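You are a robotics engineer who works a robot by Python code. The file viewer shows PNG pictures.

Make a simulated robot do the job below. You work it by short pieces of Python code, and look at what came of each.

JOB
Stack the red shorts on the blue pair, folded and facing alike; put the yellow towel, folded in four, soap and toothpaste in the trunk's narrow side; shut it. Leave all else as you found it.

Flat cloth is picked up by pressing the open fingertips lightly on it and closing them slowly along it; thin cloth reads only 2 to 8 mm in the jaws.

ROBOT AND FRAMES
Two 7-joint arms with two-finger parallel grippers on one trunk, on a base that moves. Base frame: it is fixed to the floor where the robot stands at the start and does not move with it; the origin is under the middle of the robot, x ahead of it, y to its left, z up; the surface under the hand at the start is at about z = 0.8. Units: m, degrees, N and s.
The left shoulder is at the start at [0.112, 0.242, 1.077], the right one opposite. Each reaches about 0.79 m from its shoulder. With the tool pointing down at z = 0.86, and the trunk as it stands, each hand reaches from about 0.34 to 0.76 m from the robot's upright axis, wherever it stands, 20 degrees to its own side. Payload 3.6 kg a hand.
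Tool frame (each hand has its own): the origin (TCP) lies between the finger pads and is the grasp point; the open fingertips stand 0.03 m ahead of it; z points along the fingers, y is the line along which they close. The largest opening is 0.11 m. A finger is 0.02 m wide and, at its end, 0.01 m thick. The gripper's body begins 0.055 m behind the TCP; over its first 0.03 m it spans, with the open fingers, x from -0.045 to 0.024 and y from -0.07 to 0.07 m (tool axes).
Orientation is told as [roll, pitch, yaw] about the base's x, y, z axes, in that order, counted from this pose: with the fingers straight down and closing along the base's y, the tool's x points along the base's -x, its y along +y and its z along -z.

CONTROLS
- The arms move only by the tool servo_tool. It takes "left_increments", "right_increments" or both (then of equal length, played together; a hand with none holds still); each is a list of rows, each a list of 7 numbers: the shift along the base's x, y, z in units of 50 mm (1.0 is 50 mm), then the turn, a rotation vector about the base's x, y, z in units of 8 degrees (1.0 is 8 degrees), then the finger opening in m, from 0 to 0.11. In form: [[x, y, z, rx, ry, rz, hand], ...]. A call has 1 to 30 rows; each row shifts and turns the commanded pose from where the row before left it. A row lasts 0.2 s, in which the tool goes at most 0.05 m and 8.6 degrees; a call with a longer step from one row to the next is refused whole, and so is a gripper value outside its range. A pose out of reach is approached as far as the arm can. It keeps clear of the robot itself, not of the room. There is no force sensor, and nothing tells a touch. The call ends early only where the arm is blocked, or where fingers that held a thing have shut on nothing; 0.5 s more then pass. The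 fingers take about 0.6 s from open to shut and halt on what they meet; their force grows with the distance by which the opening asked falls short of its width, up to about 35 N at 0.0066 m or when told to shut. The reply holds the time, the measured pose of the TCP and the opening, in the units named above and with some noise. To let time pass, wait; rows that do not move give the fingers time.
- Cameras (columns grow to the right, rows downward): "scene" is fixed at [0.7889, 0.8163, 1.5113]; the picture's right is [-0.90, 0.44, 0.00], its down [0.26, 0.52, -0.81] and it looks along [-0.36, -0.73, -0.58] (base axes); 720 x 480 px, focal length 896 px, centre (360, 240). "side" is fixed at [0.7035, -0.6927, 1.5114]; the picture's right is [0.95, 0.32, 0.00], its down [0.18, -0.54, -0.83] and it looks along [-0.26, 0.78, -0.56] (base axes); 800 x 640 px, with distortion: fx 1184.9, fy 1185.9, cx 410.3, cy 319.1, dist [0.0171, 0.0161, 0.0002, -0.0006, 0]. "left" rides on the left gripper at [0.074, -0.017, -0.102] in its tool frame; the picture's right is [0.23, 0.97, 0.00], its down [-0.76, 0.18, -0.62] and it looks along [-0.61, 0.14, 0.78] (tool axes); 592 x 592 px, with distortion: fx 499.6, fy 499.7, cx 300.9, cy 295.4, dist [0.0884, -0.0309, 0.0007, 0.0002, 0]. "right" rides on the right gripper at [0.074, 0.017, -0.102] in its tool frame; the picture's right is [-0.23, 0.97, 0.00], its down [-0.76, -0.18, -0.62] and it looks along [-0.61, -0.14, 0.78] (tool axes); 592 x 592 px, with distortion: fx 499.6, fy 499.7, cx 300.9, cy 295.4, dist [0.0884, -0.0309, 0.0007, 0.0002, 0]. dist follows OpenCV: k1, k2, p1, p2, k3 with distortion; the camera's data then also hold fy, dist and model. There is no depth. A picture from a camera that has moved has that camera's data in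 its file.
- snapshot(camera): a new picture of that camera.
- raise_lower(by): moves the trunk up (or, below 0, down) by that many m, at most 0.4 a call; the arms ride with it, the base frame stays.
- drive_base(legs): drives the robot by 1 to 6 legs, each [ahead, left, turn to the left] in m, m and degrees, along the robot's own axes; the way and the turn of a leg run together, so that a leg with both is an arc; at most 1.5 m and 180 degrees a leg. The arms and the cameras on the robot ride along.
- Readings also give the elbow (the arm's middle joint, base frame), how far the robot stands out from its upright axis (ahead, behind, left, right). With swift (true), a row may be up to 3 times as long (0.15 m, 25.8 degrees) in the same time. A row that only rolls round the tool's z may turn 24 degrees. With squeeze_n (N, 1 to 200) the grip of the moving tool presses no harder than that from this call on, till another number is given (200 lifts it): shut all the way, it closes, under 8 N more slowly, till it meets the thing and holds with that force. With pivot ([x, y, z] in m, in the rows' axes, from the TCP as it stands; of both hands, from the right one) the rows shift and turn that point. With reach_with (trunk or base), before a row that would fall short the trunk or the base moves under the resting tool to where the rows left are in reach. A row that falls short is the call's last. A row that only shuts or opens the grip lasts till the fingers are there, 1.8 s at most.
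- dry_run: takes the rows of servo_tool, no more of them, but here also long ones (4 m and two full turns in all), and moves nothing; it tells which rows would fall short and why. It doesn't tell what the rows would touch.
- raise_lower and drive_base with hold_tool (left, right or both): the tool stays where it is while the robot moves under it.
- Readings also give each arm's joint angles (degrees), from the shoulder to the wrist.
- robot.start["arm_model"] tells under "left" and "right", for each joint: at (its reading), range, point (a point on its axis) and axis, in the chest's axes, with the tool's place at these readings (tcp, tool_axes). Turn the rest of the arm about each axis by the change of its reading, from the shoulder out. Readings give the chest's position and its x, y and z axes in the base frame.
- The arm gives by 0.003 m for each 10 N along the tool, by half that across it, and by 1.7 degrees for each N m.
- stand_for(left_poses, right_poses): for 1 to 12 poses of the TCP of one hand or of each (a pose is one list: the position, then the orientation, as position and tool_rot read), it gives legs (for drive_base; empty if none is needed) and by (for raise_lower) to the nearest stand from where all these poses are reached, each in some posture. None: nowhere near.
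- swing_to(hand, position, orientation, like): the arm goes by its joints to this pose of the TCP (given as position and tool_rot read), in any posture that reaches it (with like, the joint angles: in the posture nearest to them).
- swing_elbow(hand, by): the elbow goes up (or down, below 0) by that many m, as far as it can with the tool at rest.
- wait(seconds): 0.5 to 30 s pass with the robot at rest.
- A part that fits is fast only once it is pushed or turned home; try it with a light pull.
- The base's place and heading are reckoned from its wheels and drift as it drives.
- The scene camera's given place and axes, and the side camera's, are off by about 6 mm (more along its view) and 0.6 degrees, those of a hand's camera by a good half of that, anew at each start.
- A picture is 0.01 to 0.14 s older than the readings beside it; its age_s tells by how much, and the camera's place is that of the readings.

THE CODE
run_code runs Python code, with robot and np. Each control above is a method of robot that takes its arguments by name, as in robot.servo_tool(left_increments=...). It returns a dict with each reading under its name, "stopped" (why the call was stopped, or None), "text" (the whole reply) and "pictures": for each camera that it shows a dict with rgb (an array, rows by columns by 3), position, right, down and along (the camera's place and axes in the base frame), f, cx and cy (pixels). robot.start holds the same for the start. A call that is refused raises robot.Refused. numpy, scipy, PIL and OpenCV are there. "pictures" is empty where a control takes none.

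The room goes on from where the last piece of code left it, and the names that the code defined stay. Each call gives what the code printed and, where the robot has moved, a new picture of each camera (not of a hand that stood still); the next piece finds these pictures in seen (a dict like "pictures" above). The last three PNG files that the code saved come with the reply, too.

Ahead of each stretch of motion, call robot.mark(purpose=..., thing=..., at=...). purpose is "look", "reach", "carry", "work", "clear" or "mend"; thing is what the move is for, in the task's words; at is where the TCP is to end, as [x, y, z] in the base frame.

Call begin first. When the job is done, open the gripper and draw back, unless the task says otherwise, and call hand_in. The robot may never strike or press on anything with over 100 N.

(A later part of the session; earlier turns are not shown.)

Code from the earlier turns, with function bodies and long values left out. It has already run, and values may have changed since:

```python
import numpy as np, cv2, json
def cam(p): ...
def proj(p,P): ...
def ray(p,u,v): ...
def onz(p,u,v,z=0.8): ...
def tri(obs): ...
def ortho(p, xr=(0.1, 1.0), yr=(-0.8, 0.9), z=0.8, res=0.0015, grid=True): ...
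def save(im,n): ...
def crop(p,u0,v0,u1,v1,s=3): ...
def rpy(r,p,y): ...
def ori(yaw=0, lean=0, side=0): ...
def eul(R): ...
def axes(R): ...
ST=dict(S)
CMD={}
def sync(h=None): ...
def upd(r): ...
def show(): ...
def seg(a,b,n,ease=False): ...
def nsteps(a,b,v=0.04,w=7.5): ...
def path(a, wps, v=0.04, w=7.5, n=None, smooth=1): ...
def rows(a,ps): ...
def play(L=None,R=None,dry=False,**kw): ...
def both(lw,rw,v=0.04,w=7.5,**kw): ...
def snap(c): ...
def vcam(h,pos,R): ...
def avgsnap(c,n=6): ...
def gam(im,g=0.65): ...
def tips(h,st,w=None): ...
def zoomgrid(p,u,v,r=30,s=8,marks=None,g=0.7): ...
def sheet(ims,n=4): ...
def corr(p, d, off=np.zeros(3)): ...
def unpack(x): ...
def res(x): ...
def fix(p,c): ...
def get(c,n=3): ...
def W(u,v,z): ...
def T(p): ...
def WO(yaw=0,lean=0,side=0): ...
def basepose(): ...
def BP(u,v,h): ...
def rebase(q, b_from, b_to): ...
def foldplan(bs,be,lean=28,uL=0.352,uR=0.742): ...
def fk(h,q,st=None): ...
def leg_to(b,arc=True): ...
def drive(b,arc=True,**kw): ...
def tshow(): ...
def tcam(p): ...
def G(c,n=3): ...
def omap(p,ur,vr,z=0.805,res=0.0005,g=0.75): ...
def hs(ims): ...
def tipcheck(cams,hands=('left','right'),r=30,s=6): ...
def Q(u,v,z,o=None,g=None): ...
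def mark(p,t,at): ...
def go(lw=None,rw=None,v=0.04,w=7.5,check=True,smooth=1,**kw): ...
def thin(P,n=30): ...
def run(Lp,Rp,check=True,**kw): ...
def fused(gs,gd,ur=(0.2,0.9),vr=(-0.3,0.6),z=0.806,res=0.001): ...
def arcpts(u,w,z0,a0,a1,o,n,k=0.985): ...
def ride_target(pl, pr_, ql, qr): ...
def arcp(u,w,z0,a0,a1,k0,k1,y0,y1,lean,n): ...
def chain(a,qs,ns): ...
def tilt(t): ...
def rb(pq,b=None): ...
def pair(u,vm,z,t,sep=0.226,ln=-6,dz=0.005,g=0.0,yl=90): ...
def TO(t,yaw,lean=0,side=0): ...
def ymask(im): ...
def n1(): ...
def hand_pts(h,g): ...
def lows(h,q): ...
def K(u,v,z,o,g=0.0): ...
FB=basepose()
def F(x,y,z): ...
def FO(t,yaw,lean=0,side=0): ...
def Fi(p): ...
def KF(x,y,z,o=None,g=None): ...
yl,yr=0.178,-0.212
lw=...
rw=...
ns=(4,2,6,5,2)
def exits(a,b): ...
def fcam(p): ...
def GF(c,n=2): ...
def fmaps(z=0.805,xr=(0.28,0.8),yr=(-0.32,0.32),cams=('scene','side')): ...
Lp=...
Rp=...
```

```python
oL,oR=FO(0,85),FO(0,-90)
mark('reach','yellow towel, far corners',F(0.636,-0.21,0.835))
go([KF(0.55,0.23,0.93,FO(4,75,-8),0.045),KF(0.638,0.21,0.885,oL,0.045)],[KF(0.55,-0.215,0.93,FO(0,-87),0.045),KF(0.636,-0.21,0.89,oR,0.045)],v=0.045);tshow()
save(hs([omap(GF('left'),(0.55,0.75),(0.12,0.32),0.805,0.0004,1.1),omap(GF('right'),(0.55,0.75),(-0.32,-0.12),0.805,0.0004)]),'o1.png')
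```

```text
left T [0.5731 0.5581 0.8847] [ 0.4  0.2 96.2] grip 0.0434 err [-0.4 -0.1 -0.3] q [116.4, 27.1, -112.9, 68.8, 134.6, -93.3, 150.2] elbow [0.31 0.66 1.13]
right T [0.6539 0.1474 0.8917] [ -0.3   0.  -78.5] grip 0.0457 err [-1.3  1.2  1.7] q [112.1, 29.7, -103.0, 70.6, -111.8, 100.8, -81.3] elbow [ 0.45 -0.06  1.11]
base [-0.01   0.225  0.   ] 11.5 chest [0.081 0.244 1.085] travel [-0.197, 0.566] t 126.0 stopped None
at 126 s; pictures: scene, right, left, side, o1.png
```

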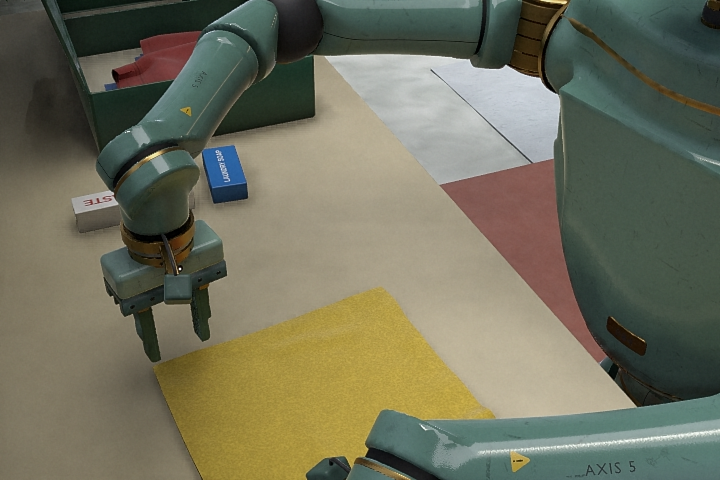

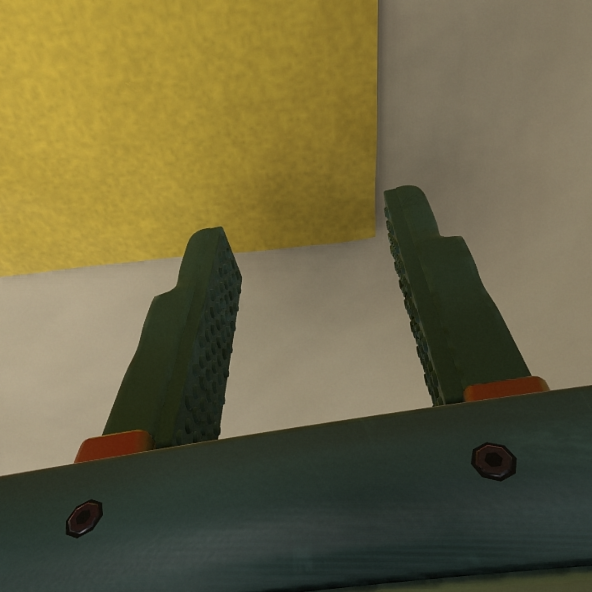

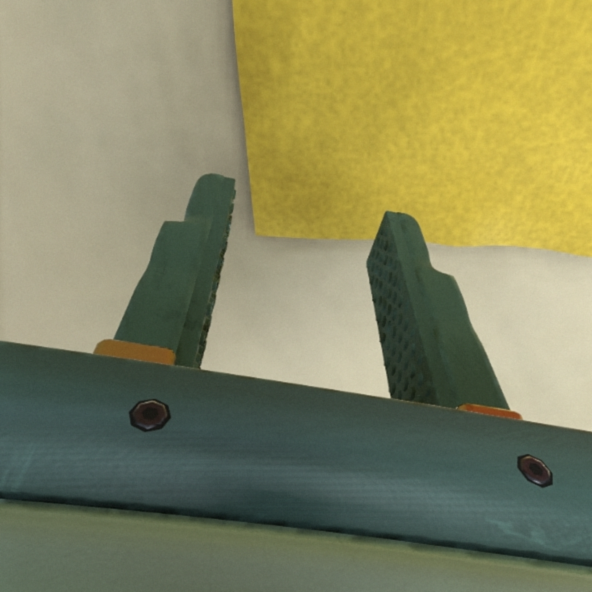

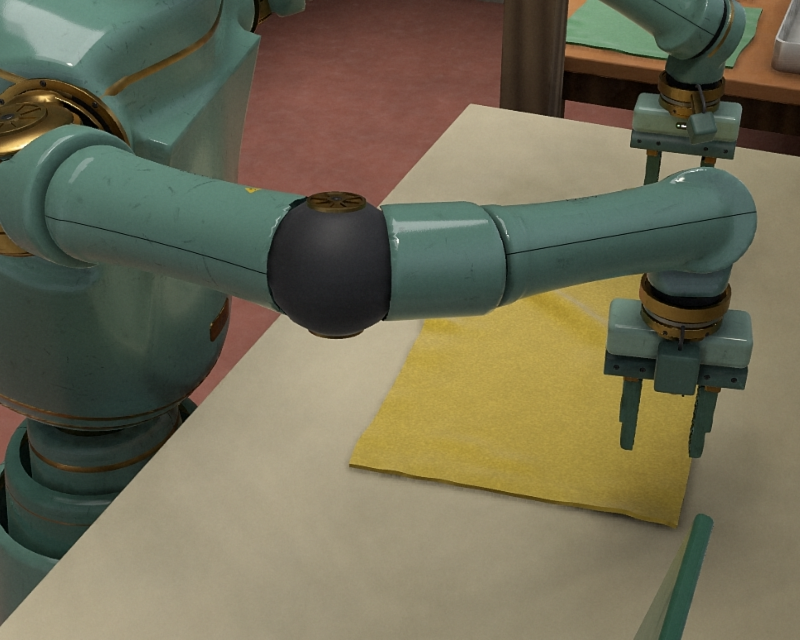

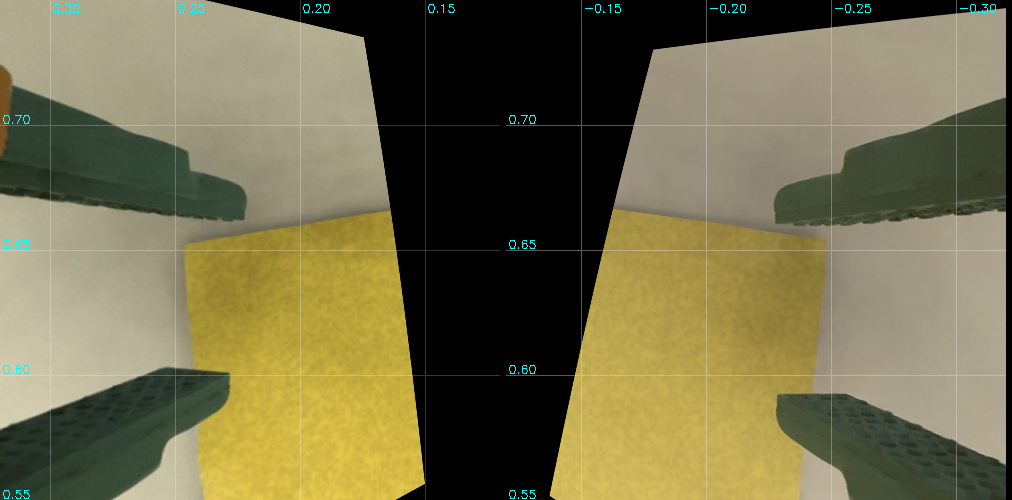

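```python
oL=FO(0,88)
Lp=chain(CMD['left'],[KF(0.641,0.21,0.848,oL,0.045),KF(0.641,0.21,0.828)],(2,3));Rp=chain(CMD['right'],[KF(0.643,-0.21,0.852,oR,0.045),KF(0.643,-0.21,0.832)],(2,3))
run(Lp,Rp);tshow()
```

```text
left T [0.5775 0.5594 0.8315] [ 0.3  0.2 99.3] grip 0.046 err [1.1 0.6 3.5] q [110.3, 25.7, -113.3, 65.6, 129.6, -87.5, 149.9] elbow [0.32 0.65 1.1 ]
right T [0.6606 0.149  0.8377] [ -0.4   0.4 -78.6] grip 0.045 err [-1.5  1.4  5.7] q [105.7, 28.0, -102.7, 66.5, -112.2, 94.9, -80.6] elbow [ 0.46 -0.05  1.08]
base [-0.01   0.225  0.   ] 11.5 chest [0.081 0.244 1.085] travel [-0.197, 0.566] t 128.0 stopped None
at 128 s; pictures: scene, right, left, side
```

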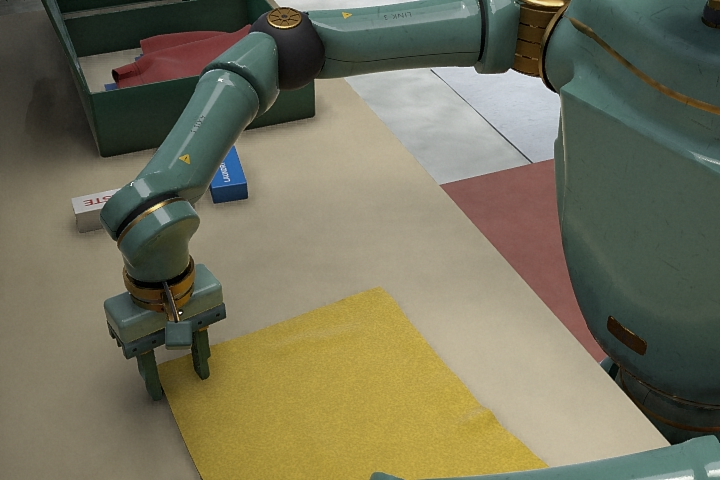

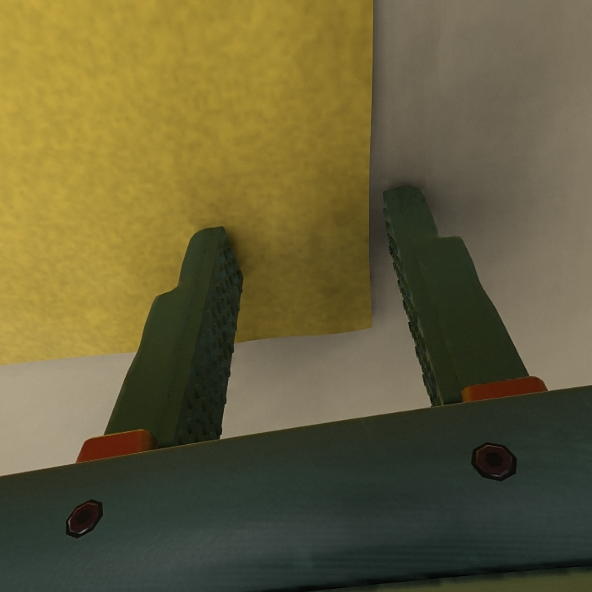

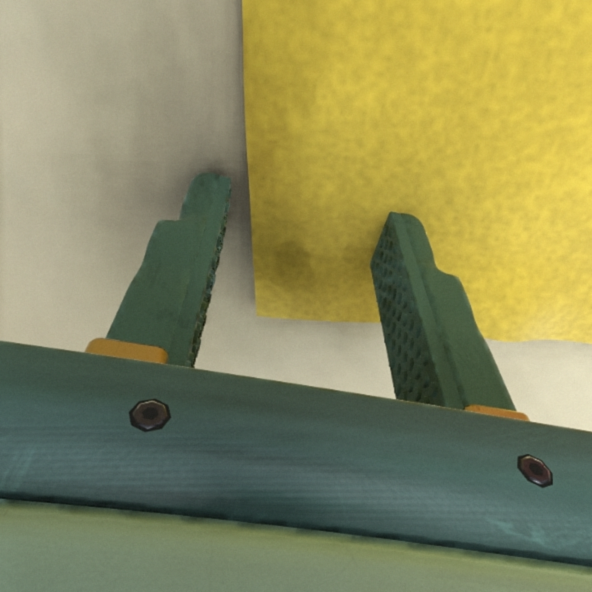

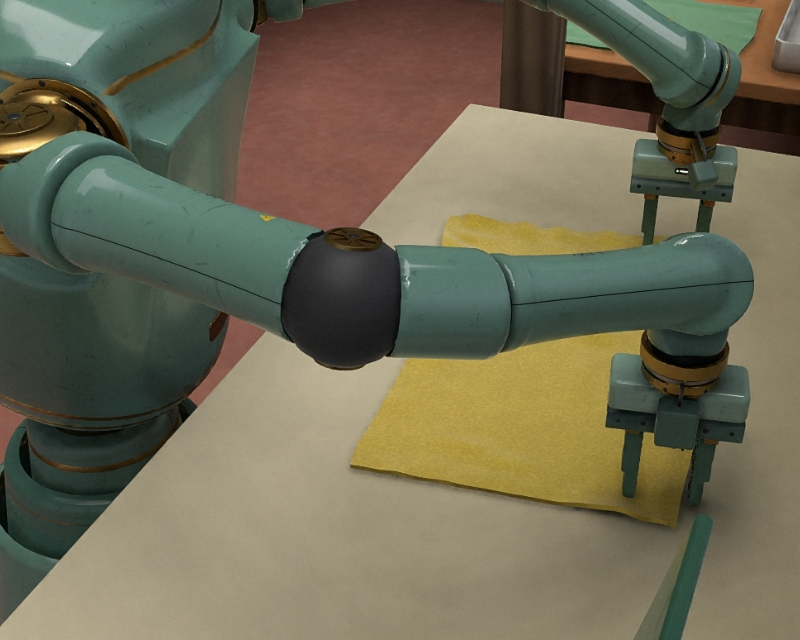

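```python
Lp=chain(CMD['left'],[KF(0.640,0.214,0.829,None,0.0)],(7,));Rp=chain(CMD['right'],[KF(0.642,-0.214,0.834,None,0.0)],(7,))
run(Lp,Rp,False);tshow();fmaps()
```

```text
left T [0.5756 0.5607 0.8316] [ 0.   0.2 99.5] grip 0.0065 err [ 1.  -1.8  2.6] q [110.6, 26.5, -113.4, 66.9, 129.0, -87.0, 150.5] elbow [0.31 0.66 1.1 ]
right T [0.6606 0.1447 0.8384] [  0.1   0.4 -78.7] grip 0.0068 err [-1.3  1.2  4.4] q [105.9, 29.0, -102.7, 67.9, -112.5, 94.4, -79.8] elbow [ 0.46 -0.05  1.08]
base [-0.01   0.225  0.   ] 11.5 chest [0.081 0.244 1.085] travel [-0.197, 0.566] t 135.5 stopped None
at 136 s; pictures: scene, right, left, side, o1.png
```

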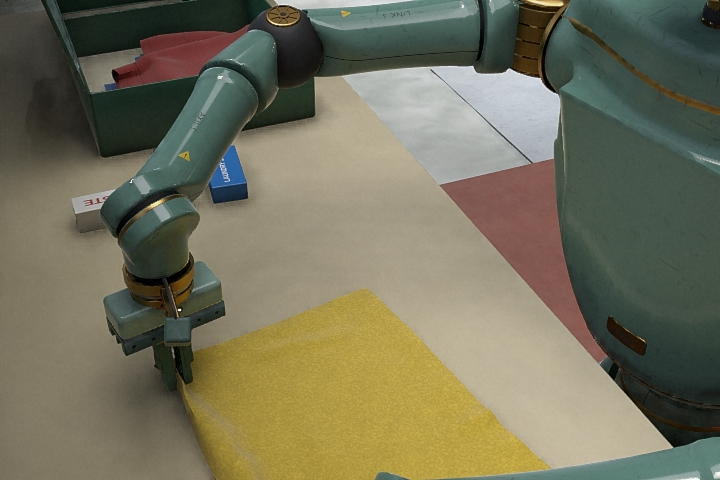

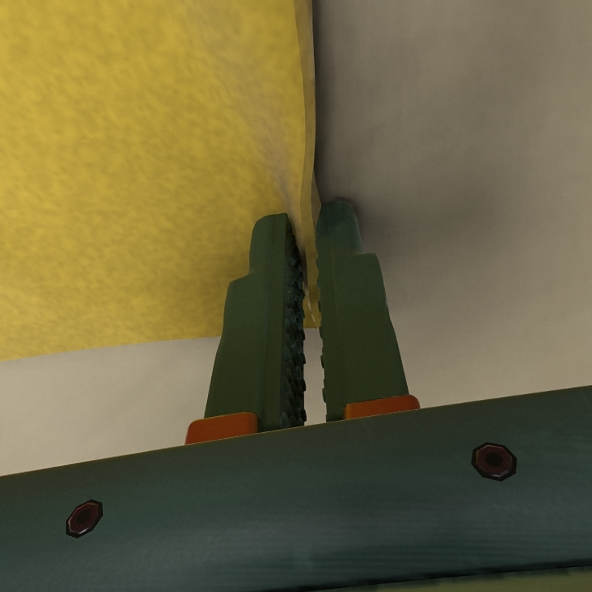

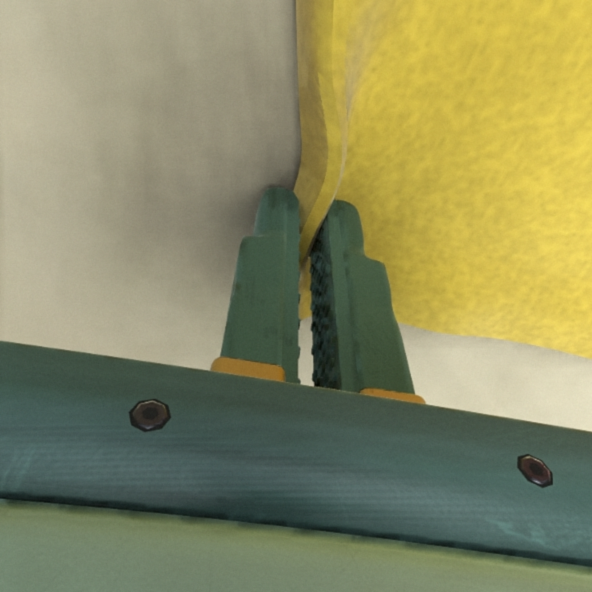

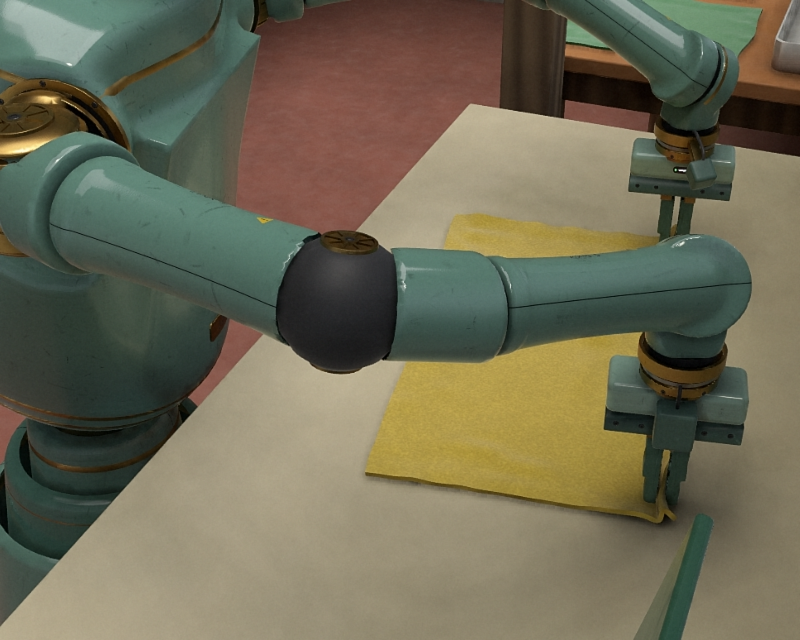

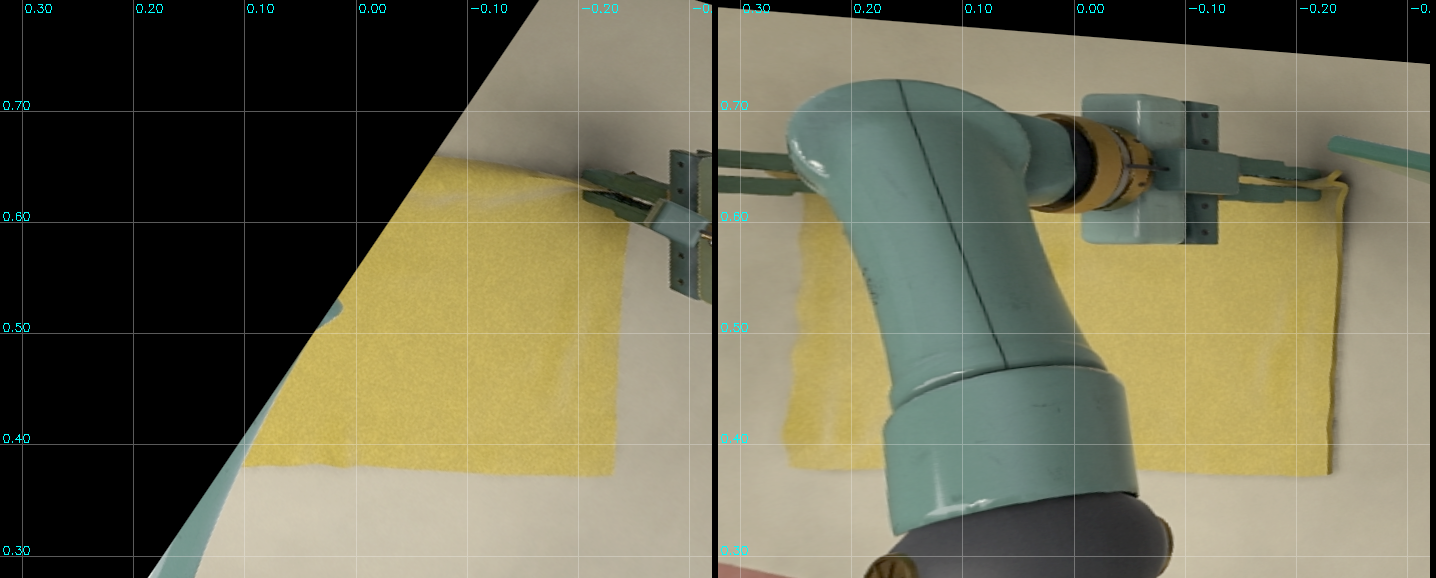

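```python
prof=[(0.632,0.03,0),(0.60,0.068,0),(0.55,0.095,2),(0.505,0.097,4),(0.465,0.07,6),(0.432,0.04,8),(0.413,0.012,8)]
Lp=[];Rp=[]
for i,(x,h,t) in enumerate(prof):
    s=(i+1)/len(prof)
    Lp.append(KF(x,0.213+0.009*s,0.8315+h,FO(t,88-4*s),0.0));Rp.append(KF(x+0.001,-0.214+0.009*s,0.838+h,FO(t,-90),0.0))
Lp,Rp=chain(CMD['left'],Lp,(2,)*7),chain(CMD['right'],Rp,(2,)*7)
mark('work','yellow towel, first fold',Rp[-1][0])
run(Lp,Rp);tshow();fmaps(0.808)
```

```text
Traceback (most recent call last):
  File "code70", line 9, in <module>
    run(Lp,Rp);tshow();fmaps(0.808)
    ~~~^^^^^^^
  File "code16", line 16, in run
    if not d.startswith('every'): raise RuntimeError(d)
                                  ^^^^^^^^^^^^^^^^^^^^^
RuntimeError: left hand would fall short: row 12, 13, 14 (row 12: joint 3, 7 at its end (1 is at the shoulder); short by 0.018 m and 1.0 degrees; another posture of the arm reaches the last pose; with reach_with the robot looks for a place from which the rows are in reach)
at 136 s; pictures: scene, side
```

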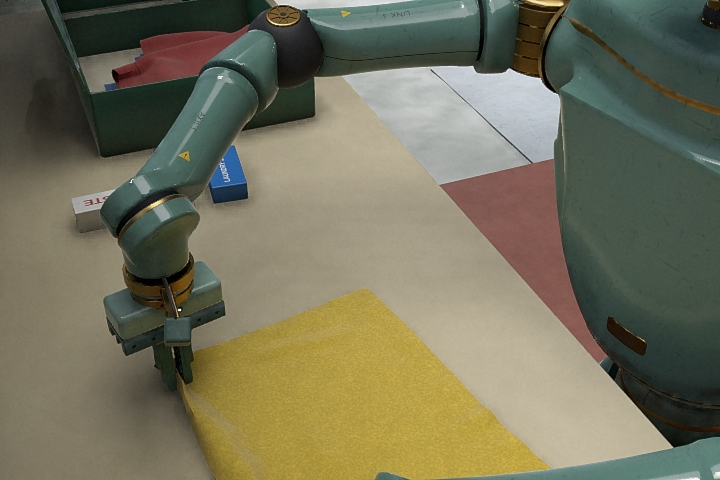

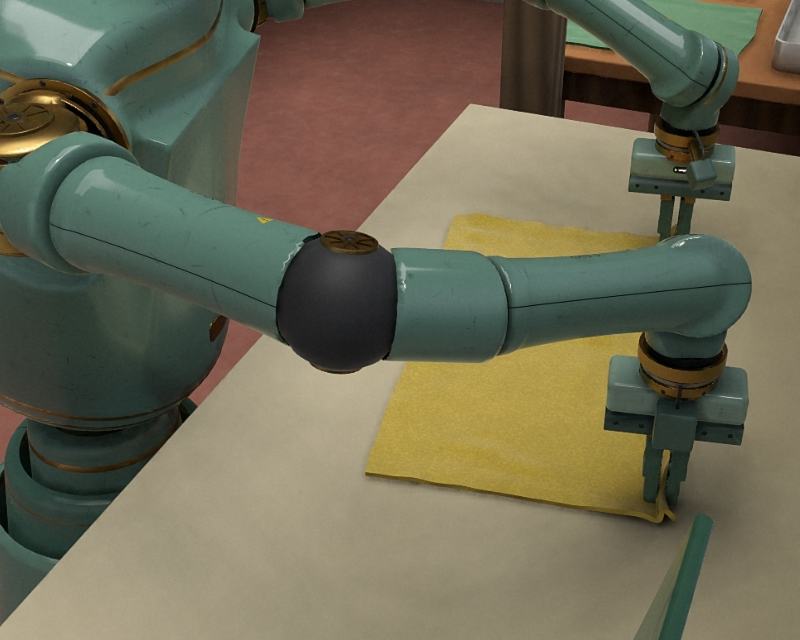

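```python
for dy,ln in((10,-10),(14,-14),(18,-18)):
    Lp=[];Rp=[]
    for i,(x,h,t) in enumerate(prof):
        s=(i+1)/len(prof)
        Lp.append(KF(x,0.213+0.009*s+0.03*np.sin(np.radians(-ln*s)),0.8315+h,FO(t*0.5,88-dy*s,ln*s),0.0));Rp.append(KF(x+0.001,-0.214+0.009*s,0.838+h,FO(t,-90),0.0))
    Lp,Rp=chain(CMD['left'],Lp,(2,)*7),chain(CMD['right'],Rp,(2,)*7)
    d=play(Lp,Rp,dry=True)['text'];print(dy,d)
    if d.startswith('every'):break
run(Lp,Rp);tshow();fmaps(0.808)
```

```text
10 every row is in reach
left T [0.3503 0.5307 0.8428] [-4.   9.1 88.8] grip 0.0058 err [ 0.7  0.5 -0.7] q [119.7, 62.2, -117.9, 131.8, 108.9, -76.5, 166.8] elbow [0.16 0.78 1.11]
right T [0.4354 0.1087 0.8516] [  7.9  -0.2 -78.8] grip 0.0061 err [-1.3  1.8  1.6] q [109.4, 54.8, -104.2, 136.3, -132.7, 95.9, -35.6] elbow [ 0.4  -0.18  1.09]
base [-0.01   0.225  0.   ] 11.5 chest [0.082 0.244 1.084] travel [-0.197, 0.566] t 138.7 stopped None
at 139 s; pictures: scene, right, left, side, o1.png
```

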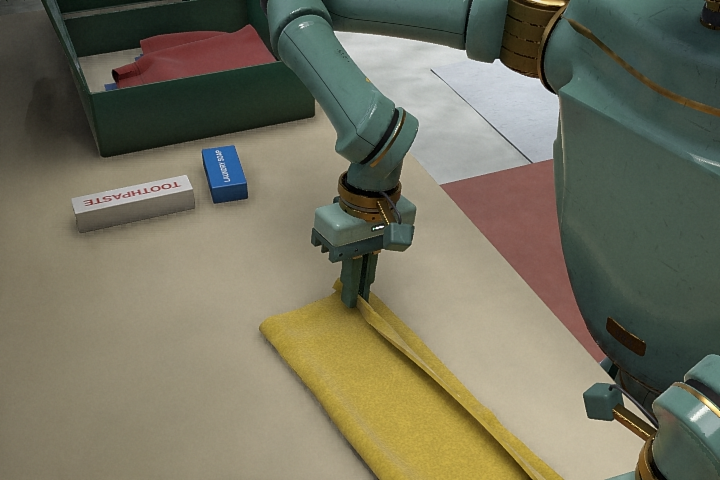

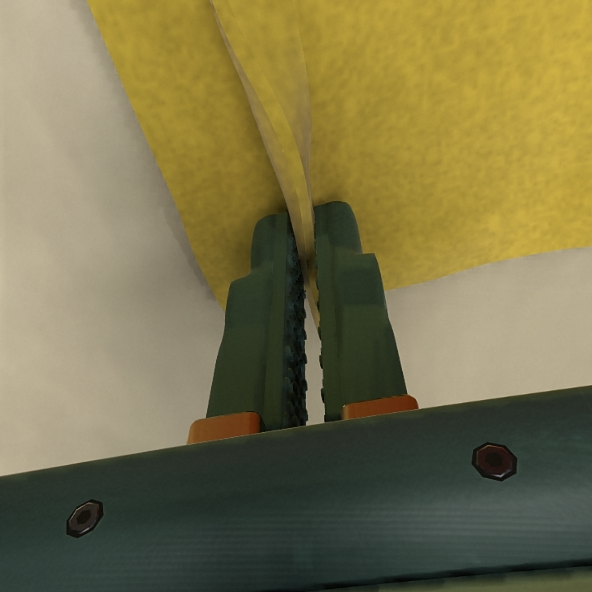

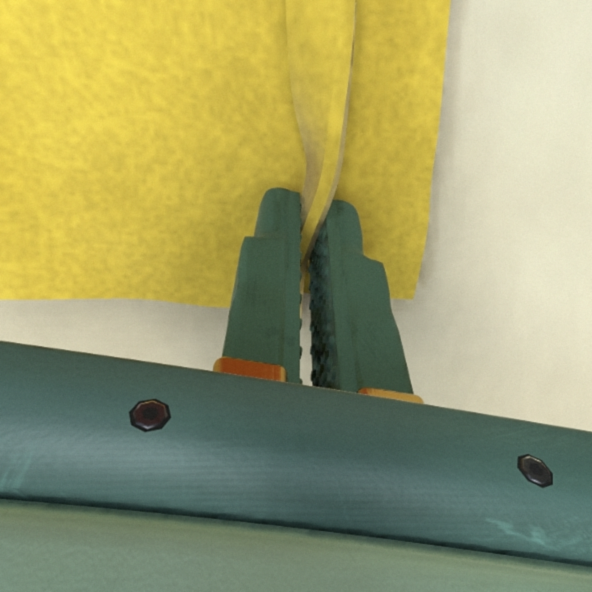

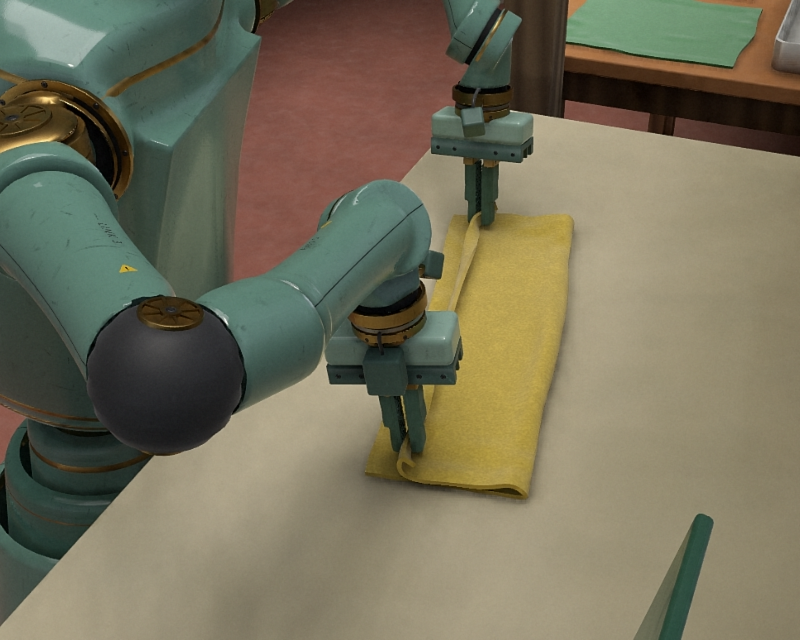

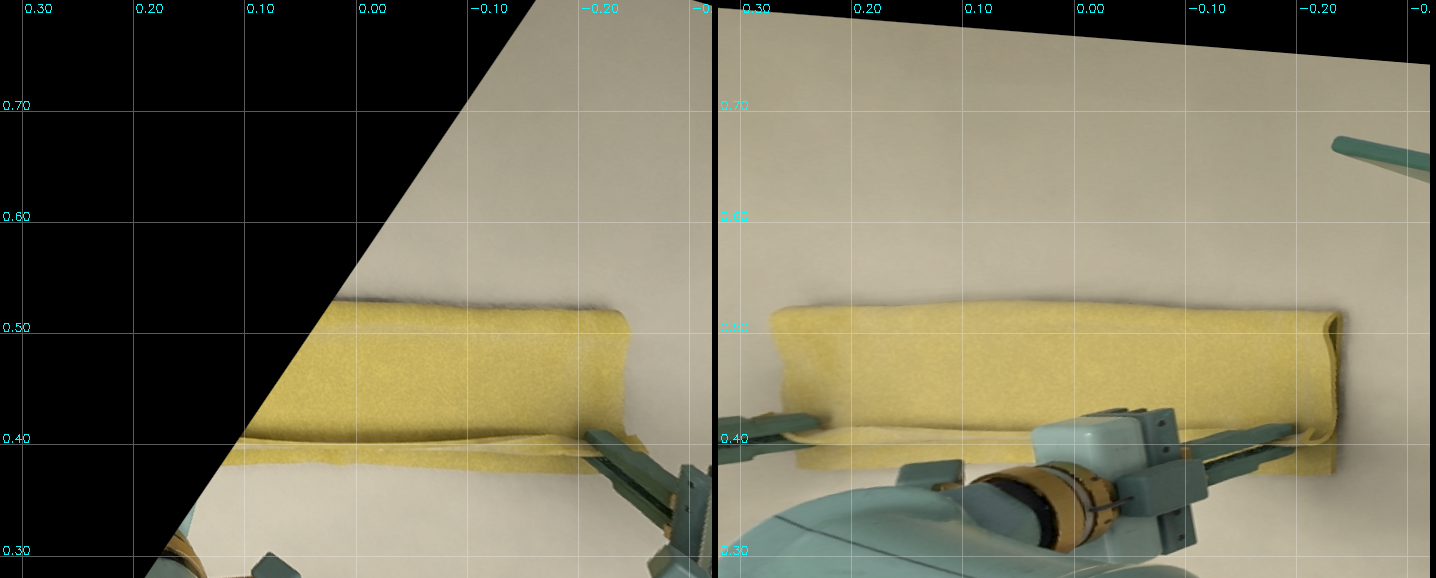

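```python
mark('clear','yellow towel',F(0.40,-0.2,0.89))
l0,r0=Fi(CMD['left'][0]),Fi(CMD['right'][0])
Lp=chain(CMD['left'],[KF(0.396,l0[1],0.847,FO(0,76,-12),0.045),KF(0.39,l0[1]+0.004,0.885,FO(0,72,-12))],(3,2))
Rp=chain(CMD['right'],[KF(0.397,r0[1],0.853,FO(3,-90),0.045),KF(0.39,r0[1],0.89,FO(0,-88))],(3,2))
run(Lp,Rp)
mark('reach','yellow towel, middle',F(0.452,0.013,0.84))
go([KF(0.40,0.27,0.97,FO(0,35,-5)),KF(0.40,0.28,1.02,FO(0,0,8),0.06)],[KF(0.42,-0.12,0.925,FO(0,-50)),KF(0.452,0.013,0.915,FO(0,0),0.07)],v=0.045,w=8.3);tshow();fmaps(0.808)
```

```text
left T [0.3268 0.5797 1.0191] [ 0.2 -8.2 11.3] grip 0.0601 err [ 0.5  0.4 -0.9] q [139.3, 69.2, -99.3, 133.1, 146.3, -116.8, 102.6] elbow [0.11 0.78 1.15]
right T [0.4296 0.3291 0.9158] [-0.1  0.3 11.5] grip 0.0702 err [-0.9  1.1  0.8] q [119.5, 10.5, -100.9, 101.6, -105.6, 95.1, -120.0] elbow [0.45 0.04 1.15]
base [-0.01   0.225  0.   ] 11.5 chest [0.082 0.244 1.084] travel [-0.197, 0.566] t 142.9 stopped None
at 143 s; pictures: scene, right, left, side, o1.png
```

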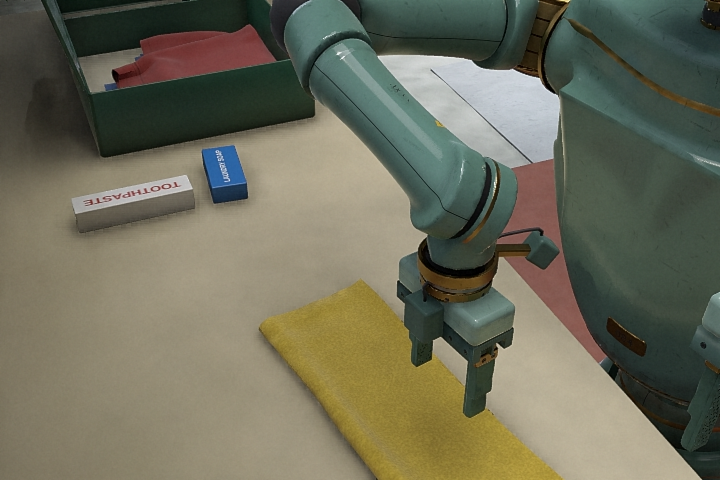

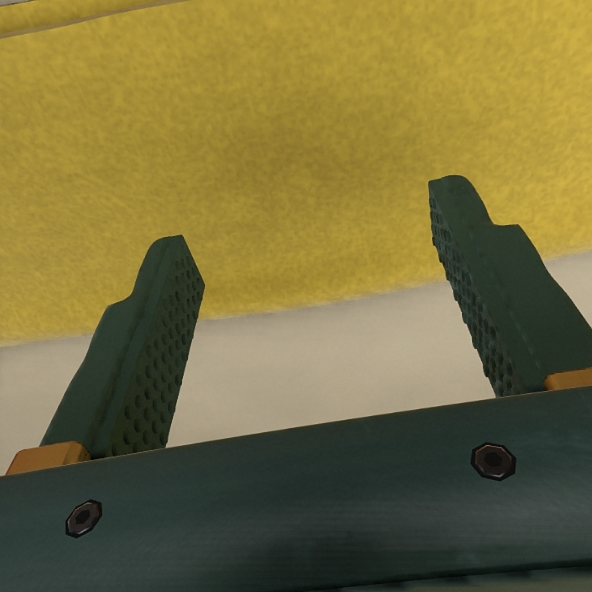

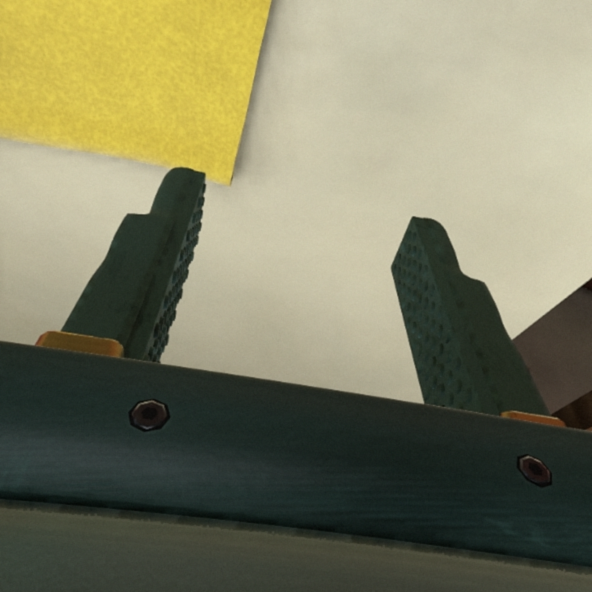

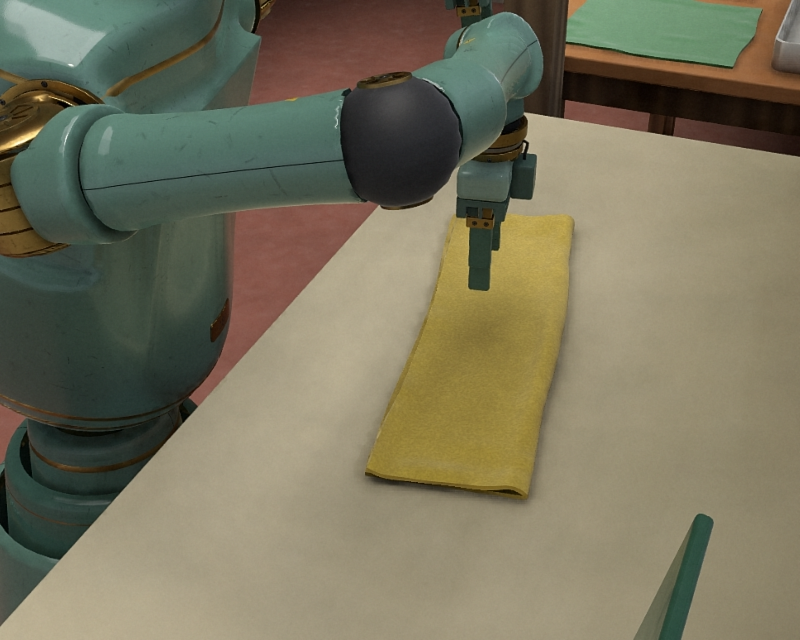

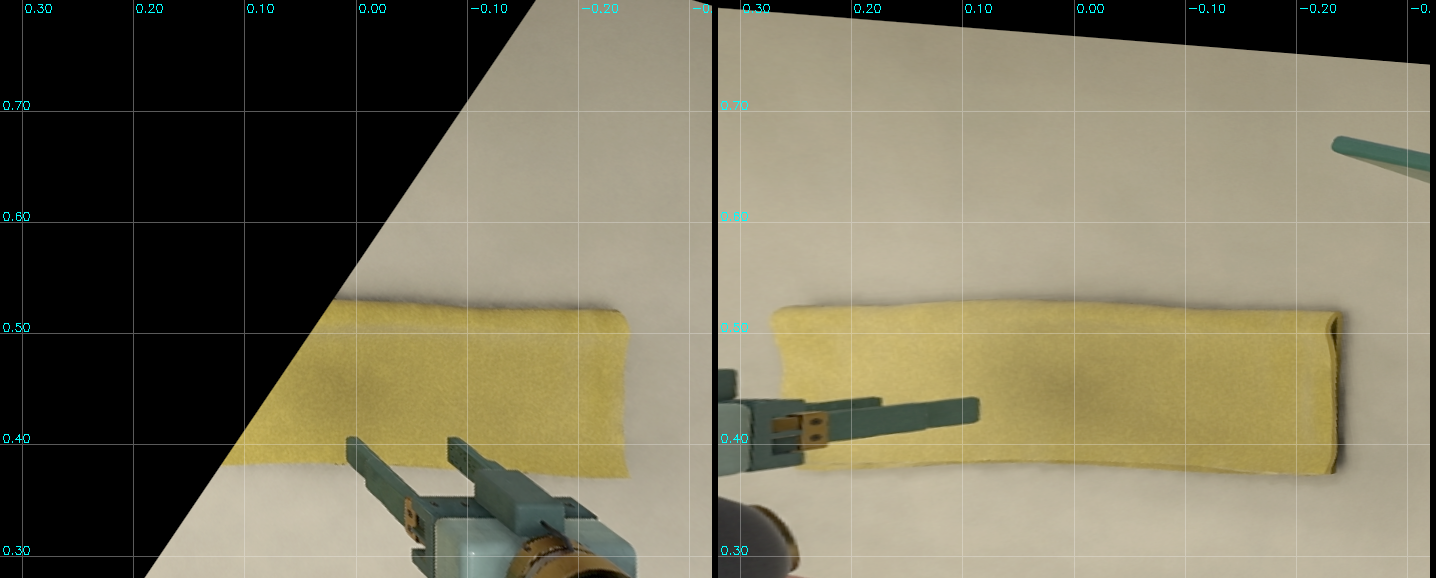

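```python
fr,fl,fs,fd=GF('right'),GF('left'),GF('scene'),GF('side')
print('R near',onz(fr,90,17,0.806),onz(fr,90,8,0.806),'R far',onz(fr,290,310,0.812))
print('L corner',onz(fl,231,184,0.812),onz(fl,5,137,0.81),'side',onz(fd,573,216,0.815),onz(fd,520,214,0.81))
print('right end',onz(fd,440,484,0.81),onz(fs,310,303,0.81))
print('tips',[ (proj(fd,Fi(t)).round(0)) for t in tips('right',ST)[6:8]],[ (proj(fs,Fi(t)).round(0)) for t in tips('right',ST)[2:4]])
oR=FO(0,0)
run(None,chain(CMD['right'],[KF(0.459,0.008,0.86,oR,0.07),KF(0.459,0.008,0.836)],(2,3)));tshow()
```

```text
R near [ 0.39215047 -0.05229418  0.806     ] [ 0.3896369  -0.05090872  0.806     ] R far [ 0.53621422 -0.01428307  0.812     ]
L corner [0.52171528 0.25041348 0.812     ] [0.52452478 0.10452318 0.81      ] side [0.52326871 0.25754155 0.815     ] [0.45904756 0.26028578 0.81      ]
right end [ 0.44302777 -0.23753034  0.81      ] [ 0.44842755 -0.23897501  0.81      ]
tips [array([[473., 287.]]), array([[493., 289.]])] [array([[481., 410.]]), array([[464., 419.]])]
left T [0.3264 0.5797 1.0189] [ 0.1 -8.1 11.5] grip 0.0601 err [ 0.1  0.4 -1.1] q [139.2, 69.2, -99.4, 133.0, 146.2, -116.7, 102.7] elbow [0.11 0.78 1.15]
right T [0.4375 0.3259 0.8409] [ 0.1  0.  11.2] grip 0.0702 err [-0.8  1.4  4.9] q [111.7, 10.1, -106.3, 100.5, -111.6, 87.9, -116.4] elbow [0.46 0.05 1.11]
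base [-0.01   0.225  0.   ] 11.5 chest [0.082 0.244 1.084] travel [-0.197, 0.566] t 144.2 stopped None
at 144 s; pictures: scene, right, side
```

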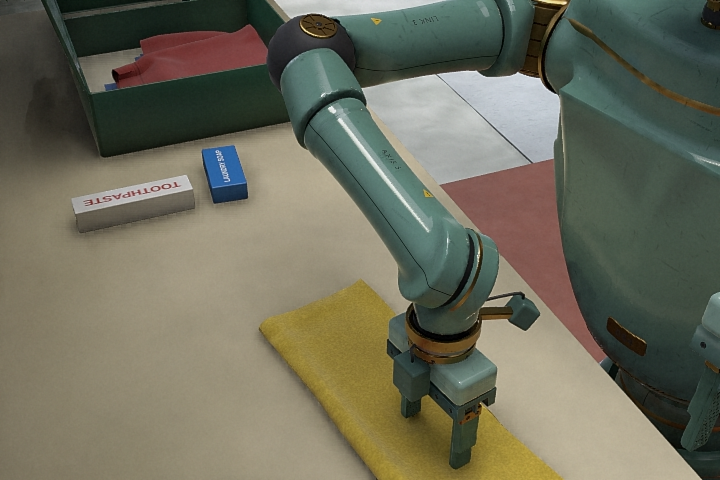

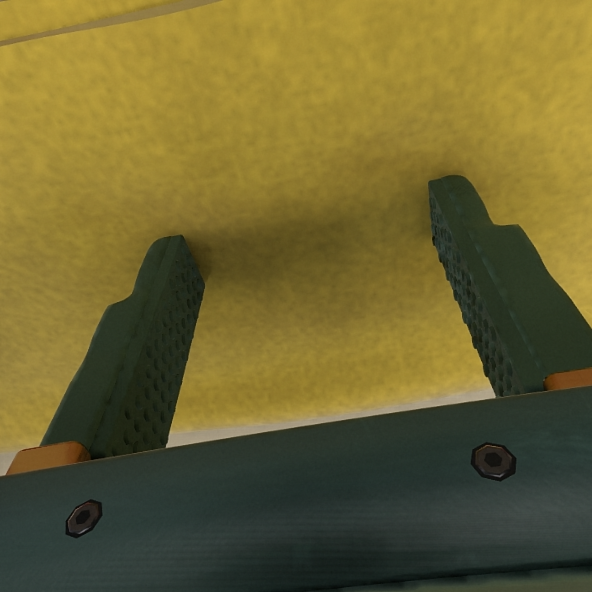

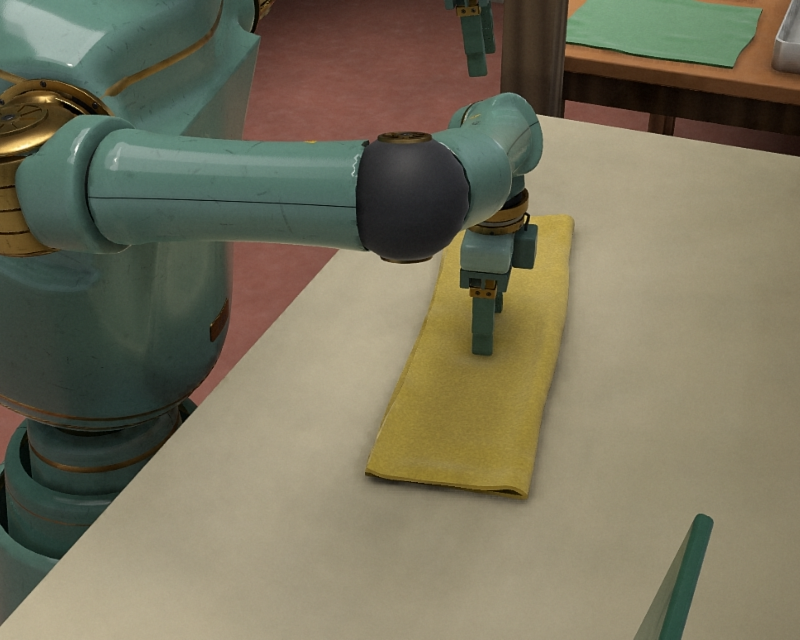

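```python
r=run(None,chain(CMD['right'],[(None,None,0.018),(None,None,0.0)],(6,1)),False);tshow();fmaps(0.808)
```

```text
STOPPED clock: 147.0
left_position: [0.3613, 0.5587, 1.019]
left_tool_rot: [0.1, -8.1, 8.0]
left_grip_width: 0.0601
left_joint angles: [139.3, 69.2, -99.3, 133.0, 146.3, -116.8, 102.8]
left_elbow: [0.1561, 0.7761, 1.1531]
right_position: [0.4569, 0.2992, 0.8421]
right_tool_rot: [-0.2, 0.0, 7.8]
right_grip_width: 0.0266
right_joint angles: [112.0, 9.8, -106.4, 100.3, -111.4, 88.2, -116.7]
right_elbow: [0.461, 0.021, 1.1099]
right joints allow a turn about the tool's z of: [320.0, -50.0]
trunk travel left (down, up): [-0.197, 0.566]
robot x, y, heading: [0.0038, 0.2254, 8.0]
stands out: [0.51, 0.29, 0.59, 0.32]
chest position: [0.0971, 0.2387, 1.084]
chest axes: [[0.9571, 0.1378, -0.255], [-0.1425, 0.9898, -0.0001], [0.2524, 0.0364, 0.9669]]
stopped in row 5 (right hand): the held thing left the tool; the commanded pose is now the measured one
left T [0.3265 0.5797 1.019 ] [ 0.1 -8.1 11.5] grip 0.0601 err [0. 0. 0.] q [139.3, 69.2, -99.3, 133.0, 146.3, -116.8, 102.8] elbow [0.11 0.78 1.15]
right T [0.4378 0.3265 0.8421] [-0.2  0.  11.3] grip 0.0266 err [0. 0. 0.] q [112.0, 9.8, -106.4, 100.3, -111.4, 88.2, -116.7] elbow [0.46 0.05 1.11]
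base [-0.01   0.225  0.   ] 11.5 chest [0.082 0.244 1.084] travel [-0.197, 0.566] t 147.0 stopped stopped in row 5 (right hand): the held thing left the tool; the commanded pose is now the measured one
at 147 s; pictures: scene, right, side, o1.png
```

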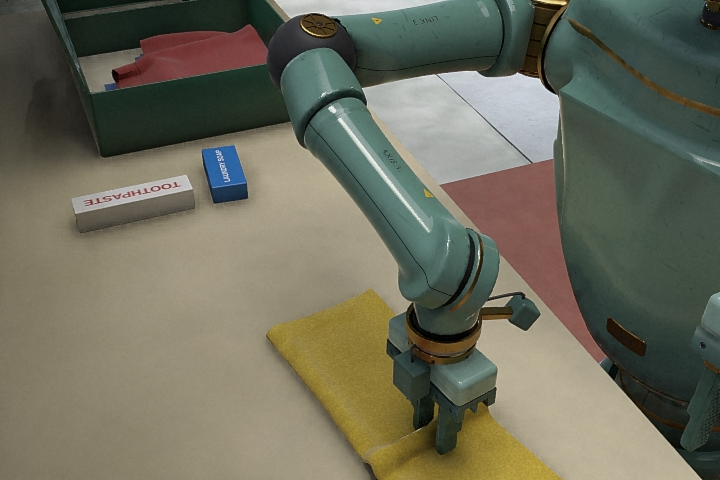

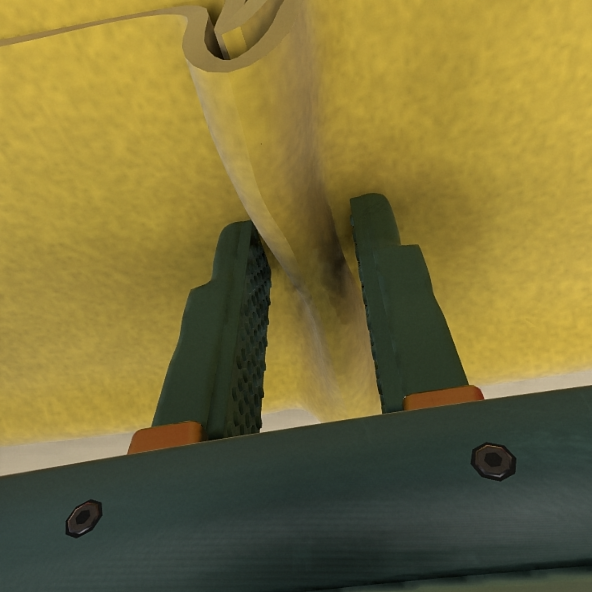

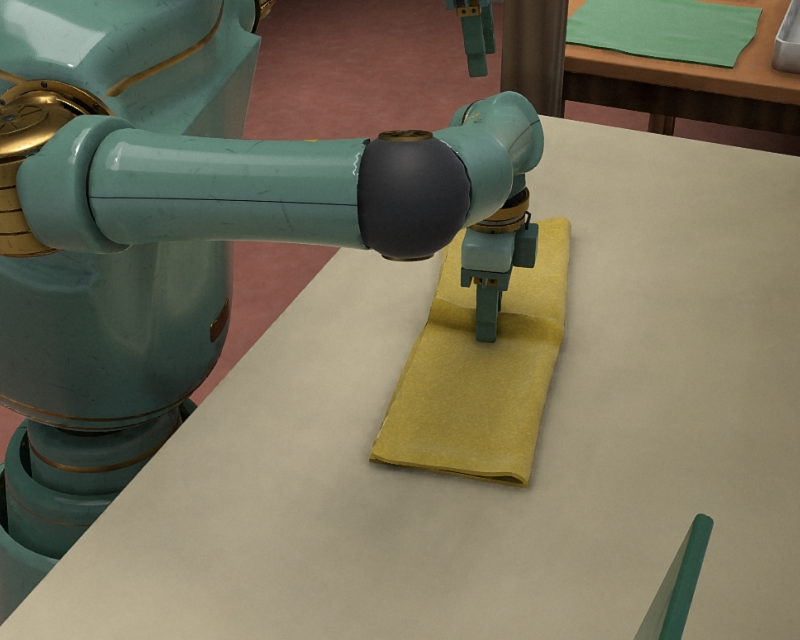

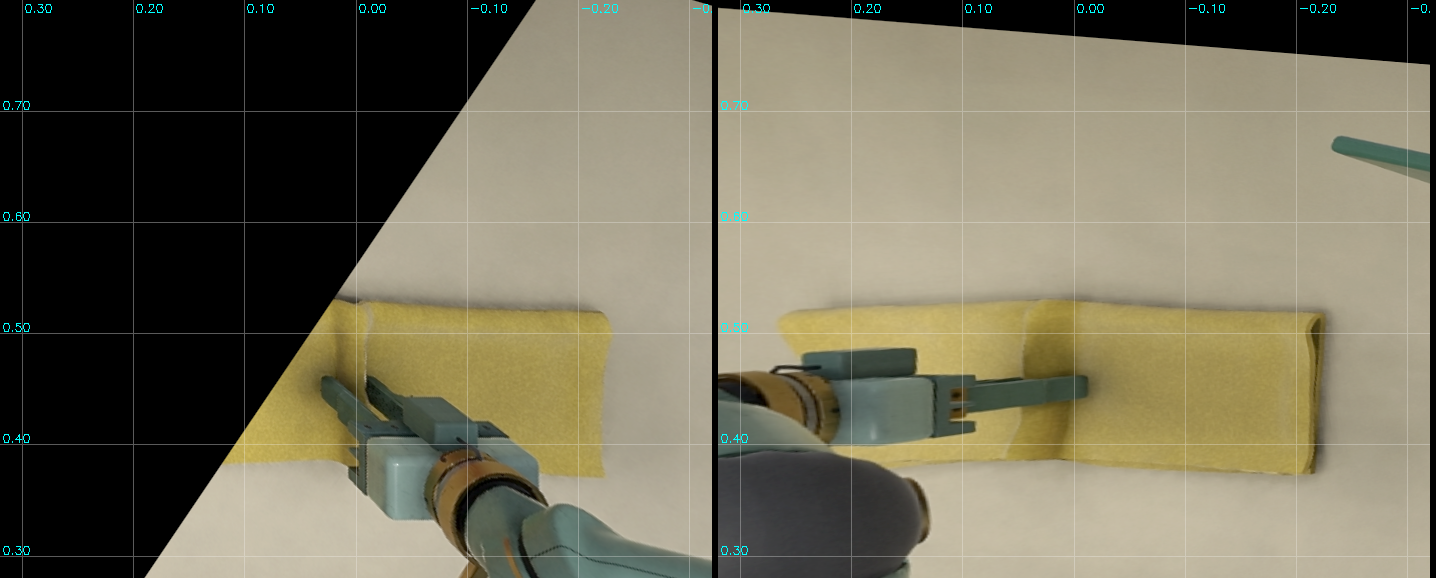

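```python
CMD['right'][2]=0.0266
run(None,chain(CMD['right'],[KF(0.459,0.009,0.8385,oR,0.0),(None,None,0.0)],(1,1)),False);tshow()
if ST['right_grip_width']>0.009:
    mark('work','yellow towel, second fold',F(0.459,0.009,1.12))
    go(None,[KF(0.459,0.009,1.0),KF(0.47,0.0,1.10,FO(6,0))],v=0.03);tshow()
```

```text
left T [0.3263 0.5797 1.0191] [ 0.1 -8.2 11.5] grip 0.0601 err [-0.2 -0.   0.1] q [139.2, 69.2, -99.4, 133.0, 146.2, -116.7, 102.7] elbow [0.11 0.78 1.15]
right T [0.4381 0.3267 0.8414] [-0.1 -0.2 11.3] grip 0.0085 err [-0.   1.1  2.9] q [111.9, 9.9, -106.4, 100.4, -111.6, 87.9, -116.6] elbow [0.46 0.05 1.11]
base [-0.01   0.225  0.   ] 11.5 chest [0.082 0.244 1.084] travel [-0.197, 0.566] t 147.4 stopped None
at 147 s; pictures: scene, right, side
```

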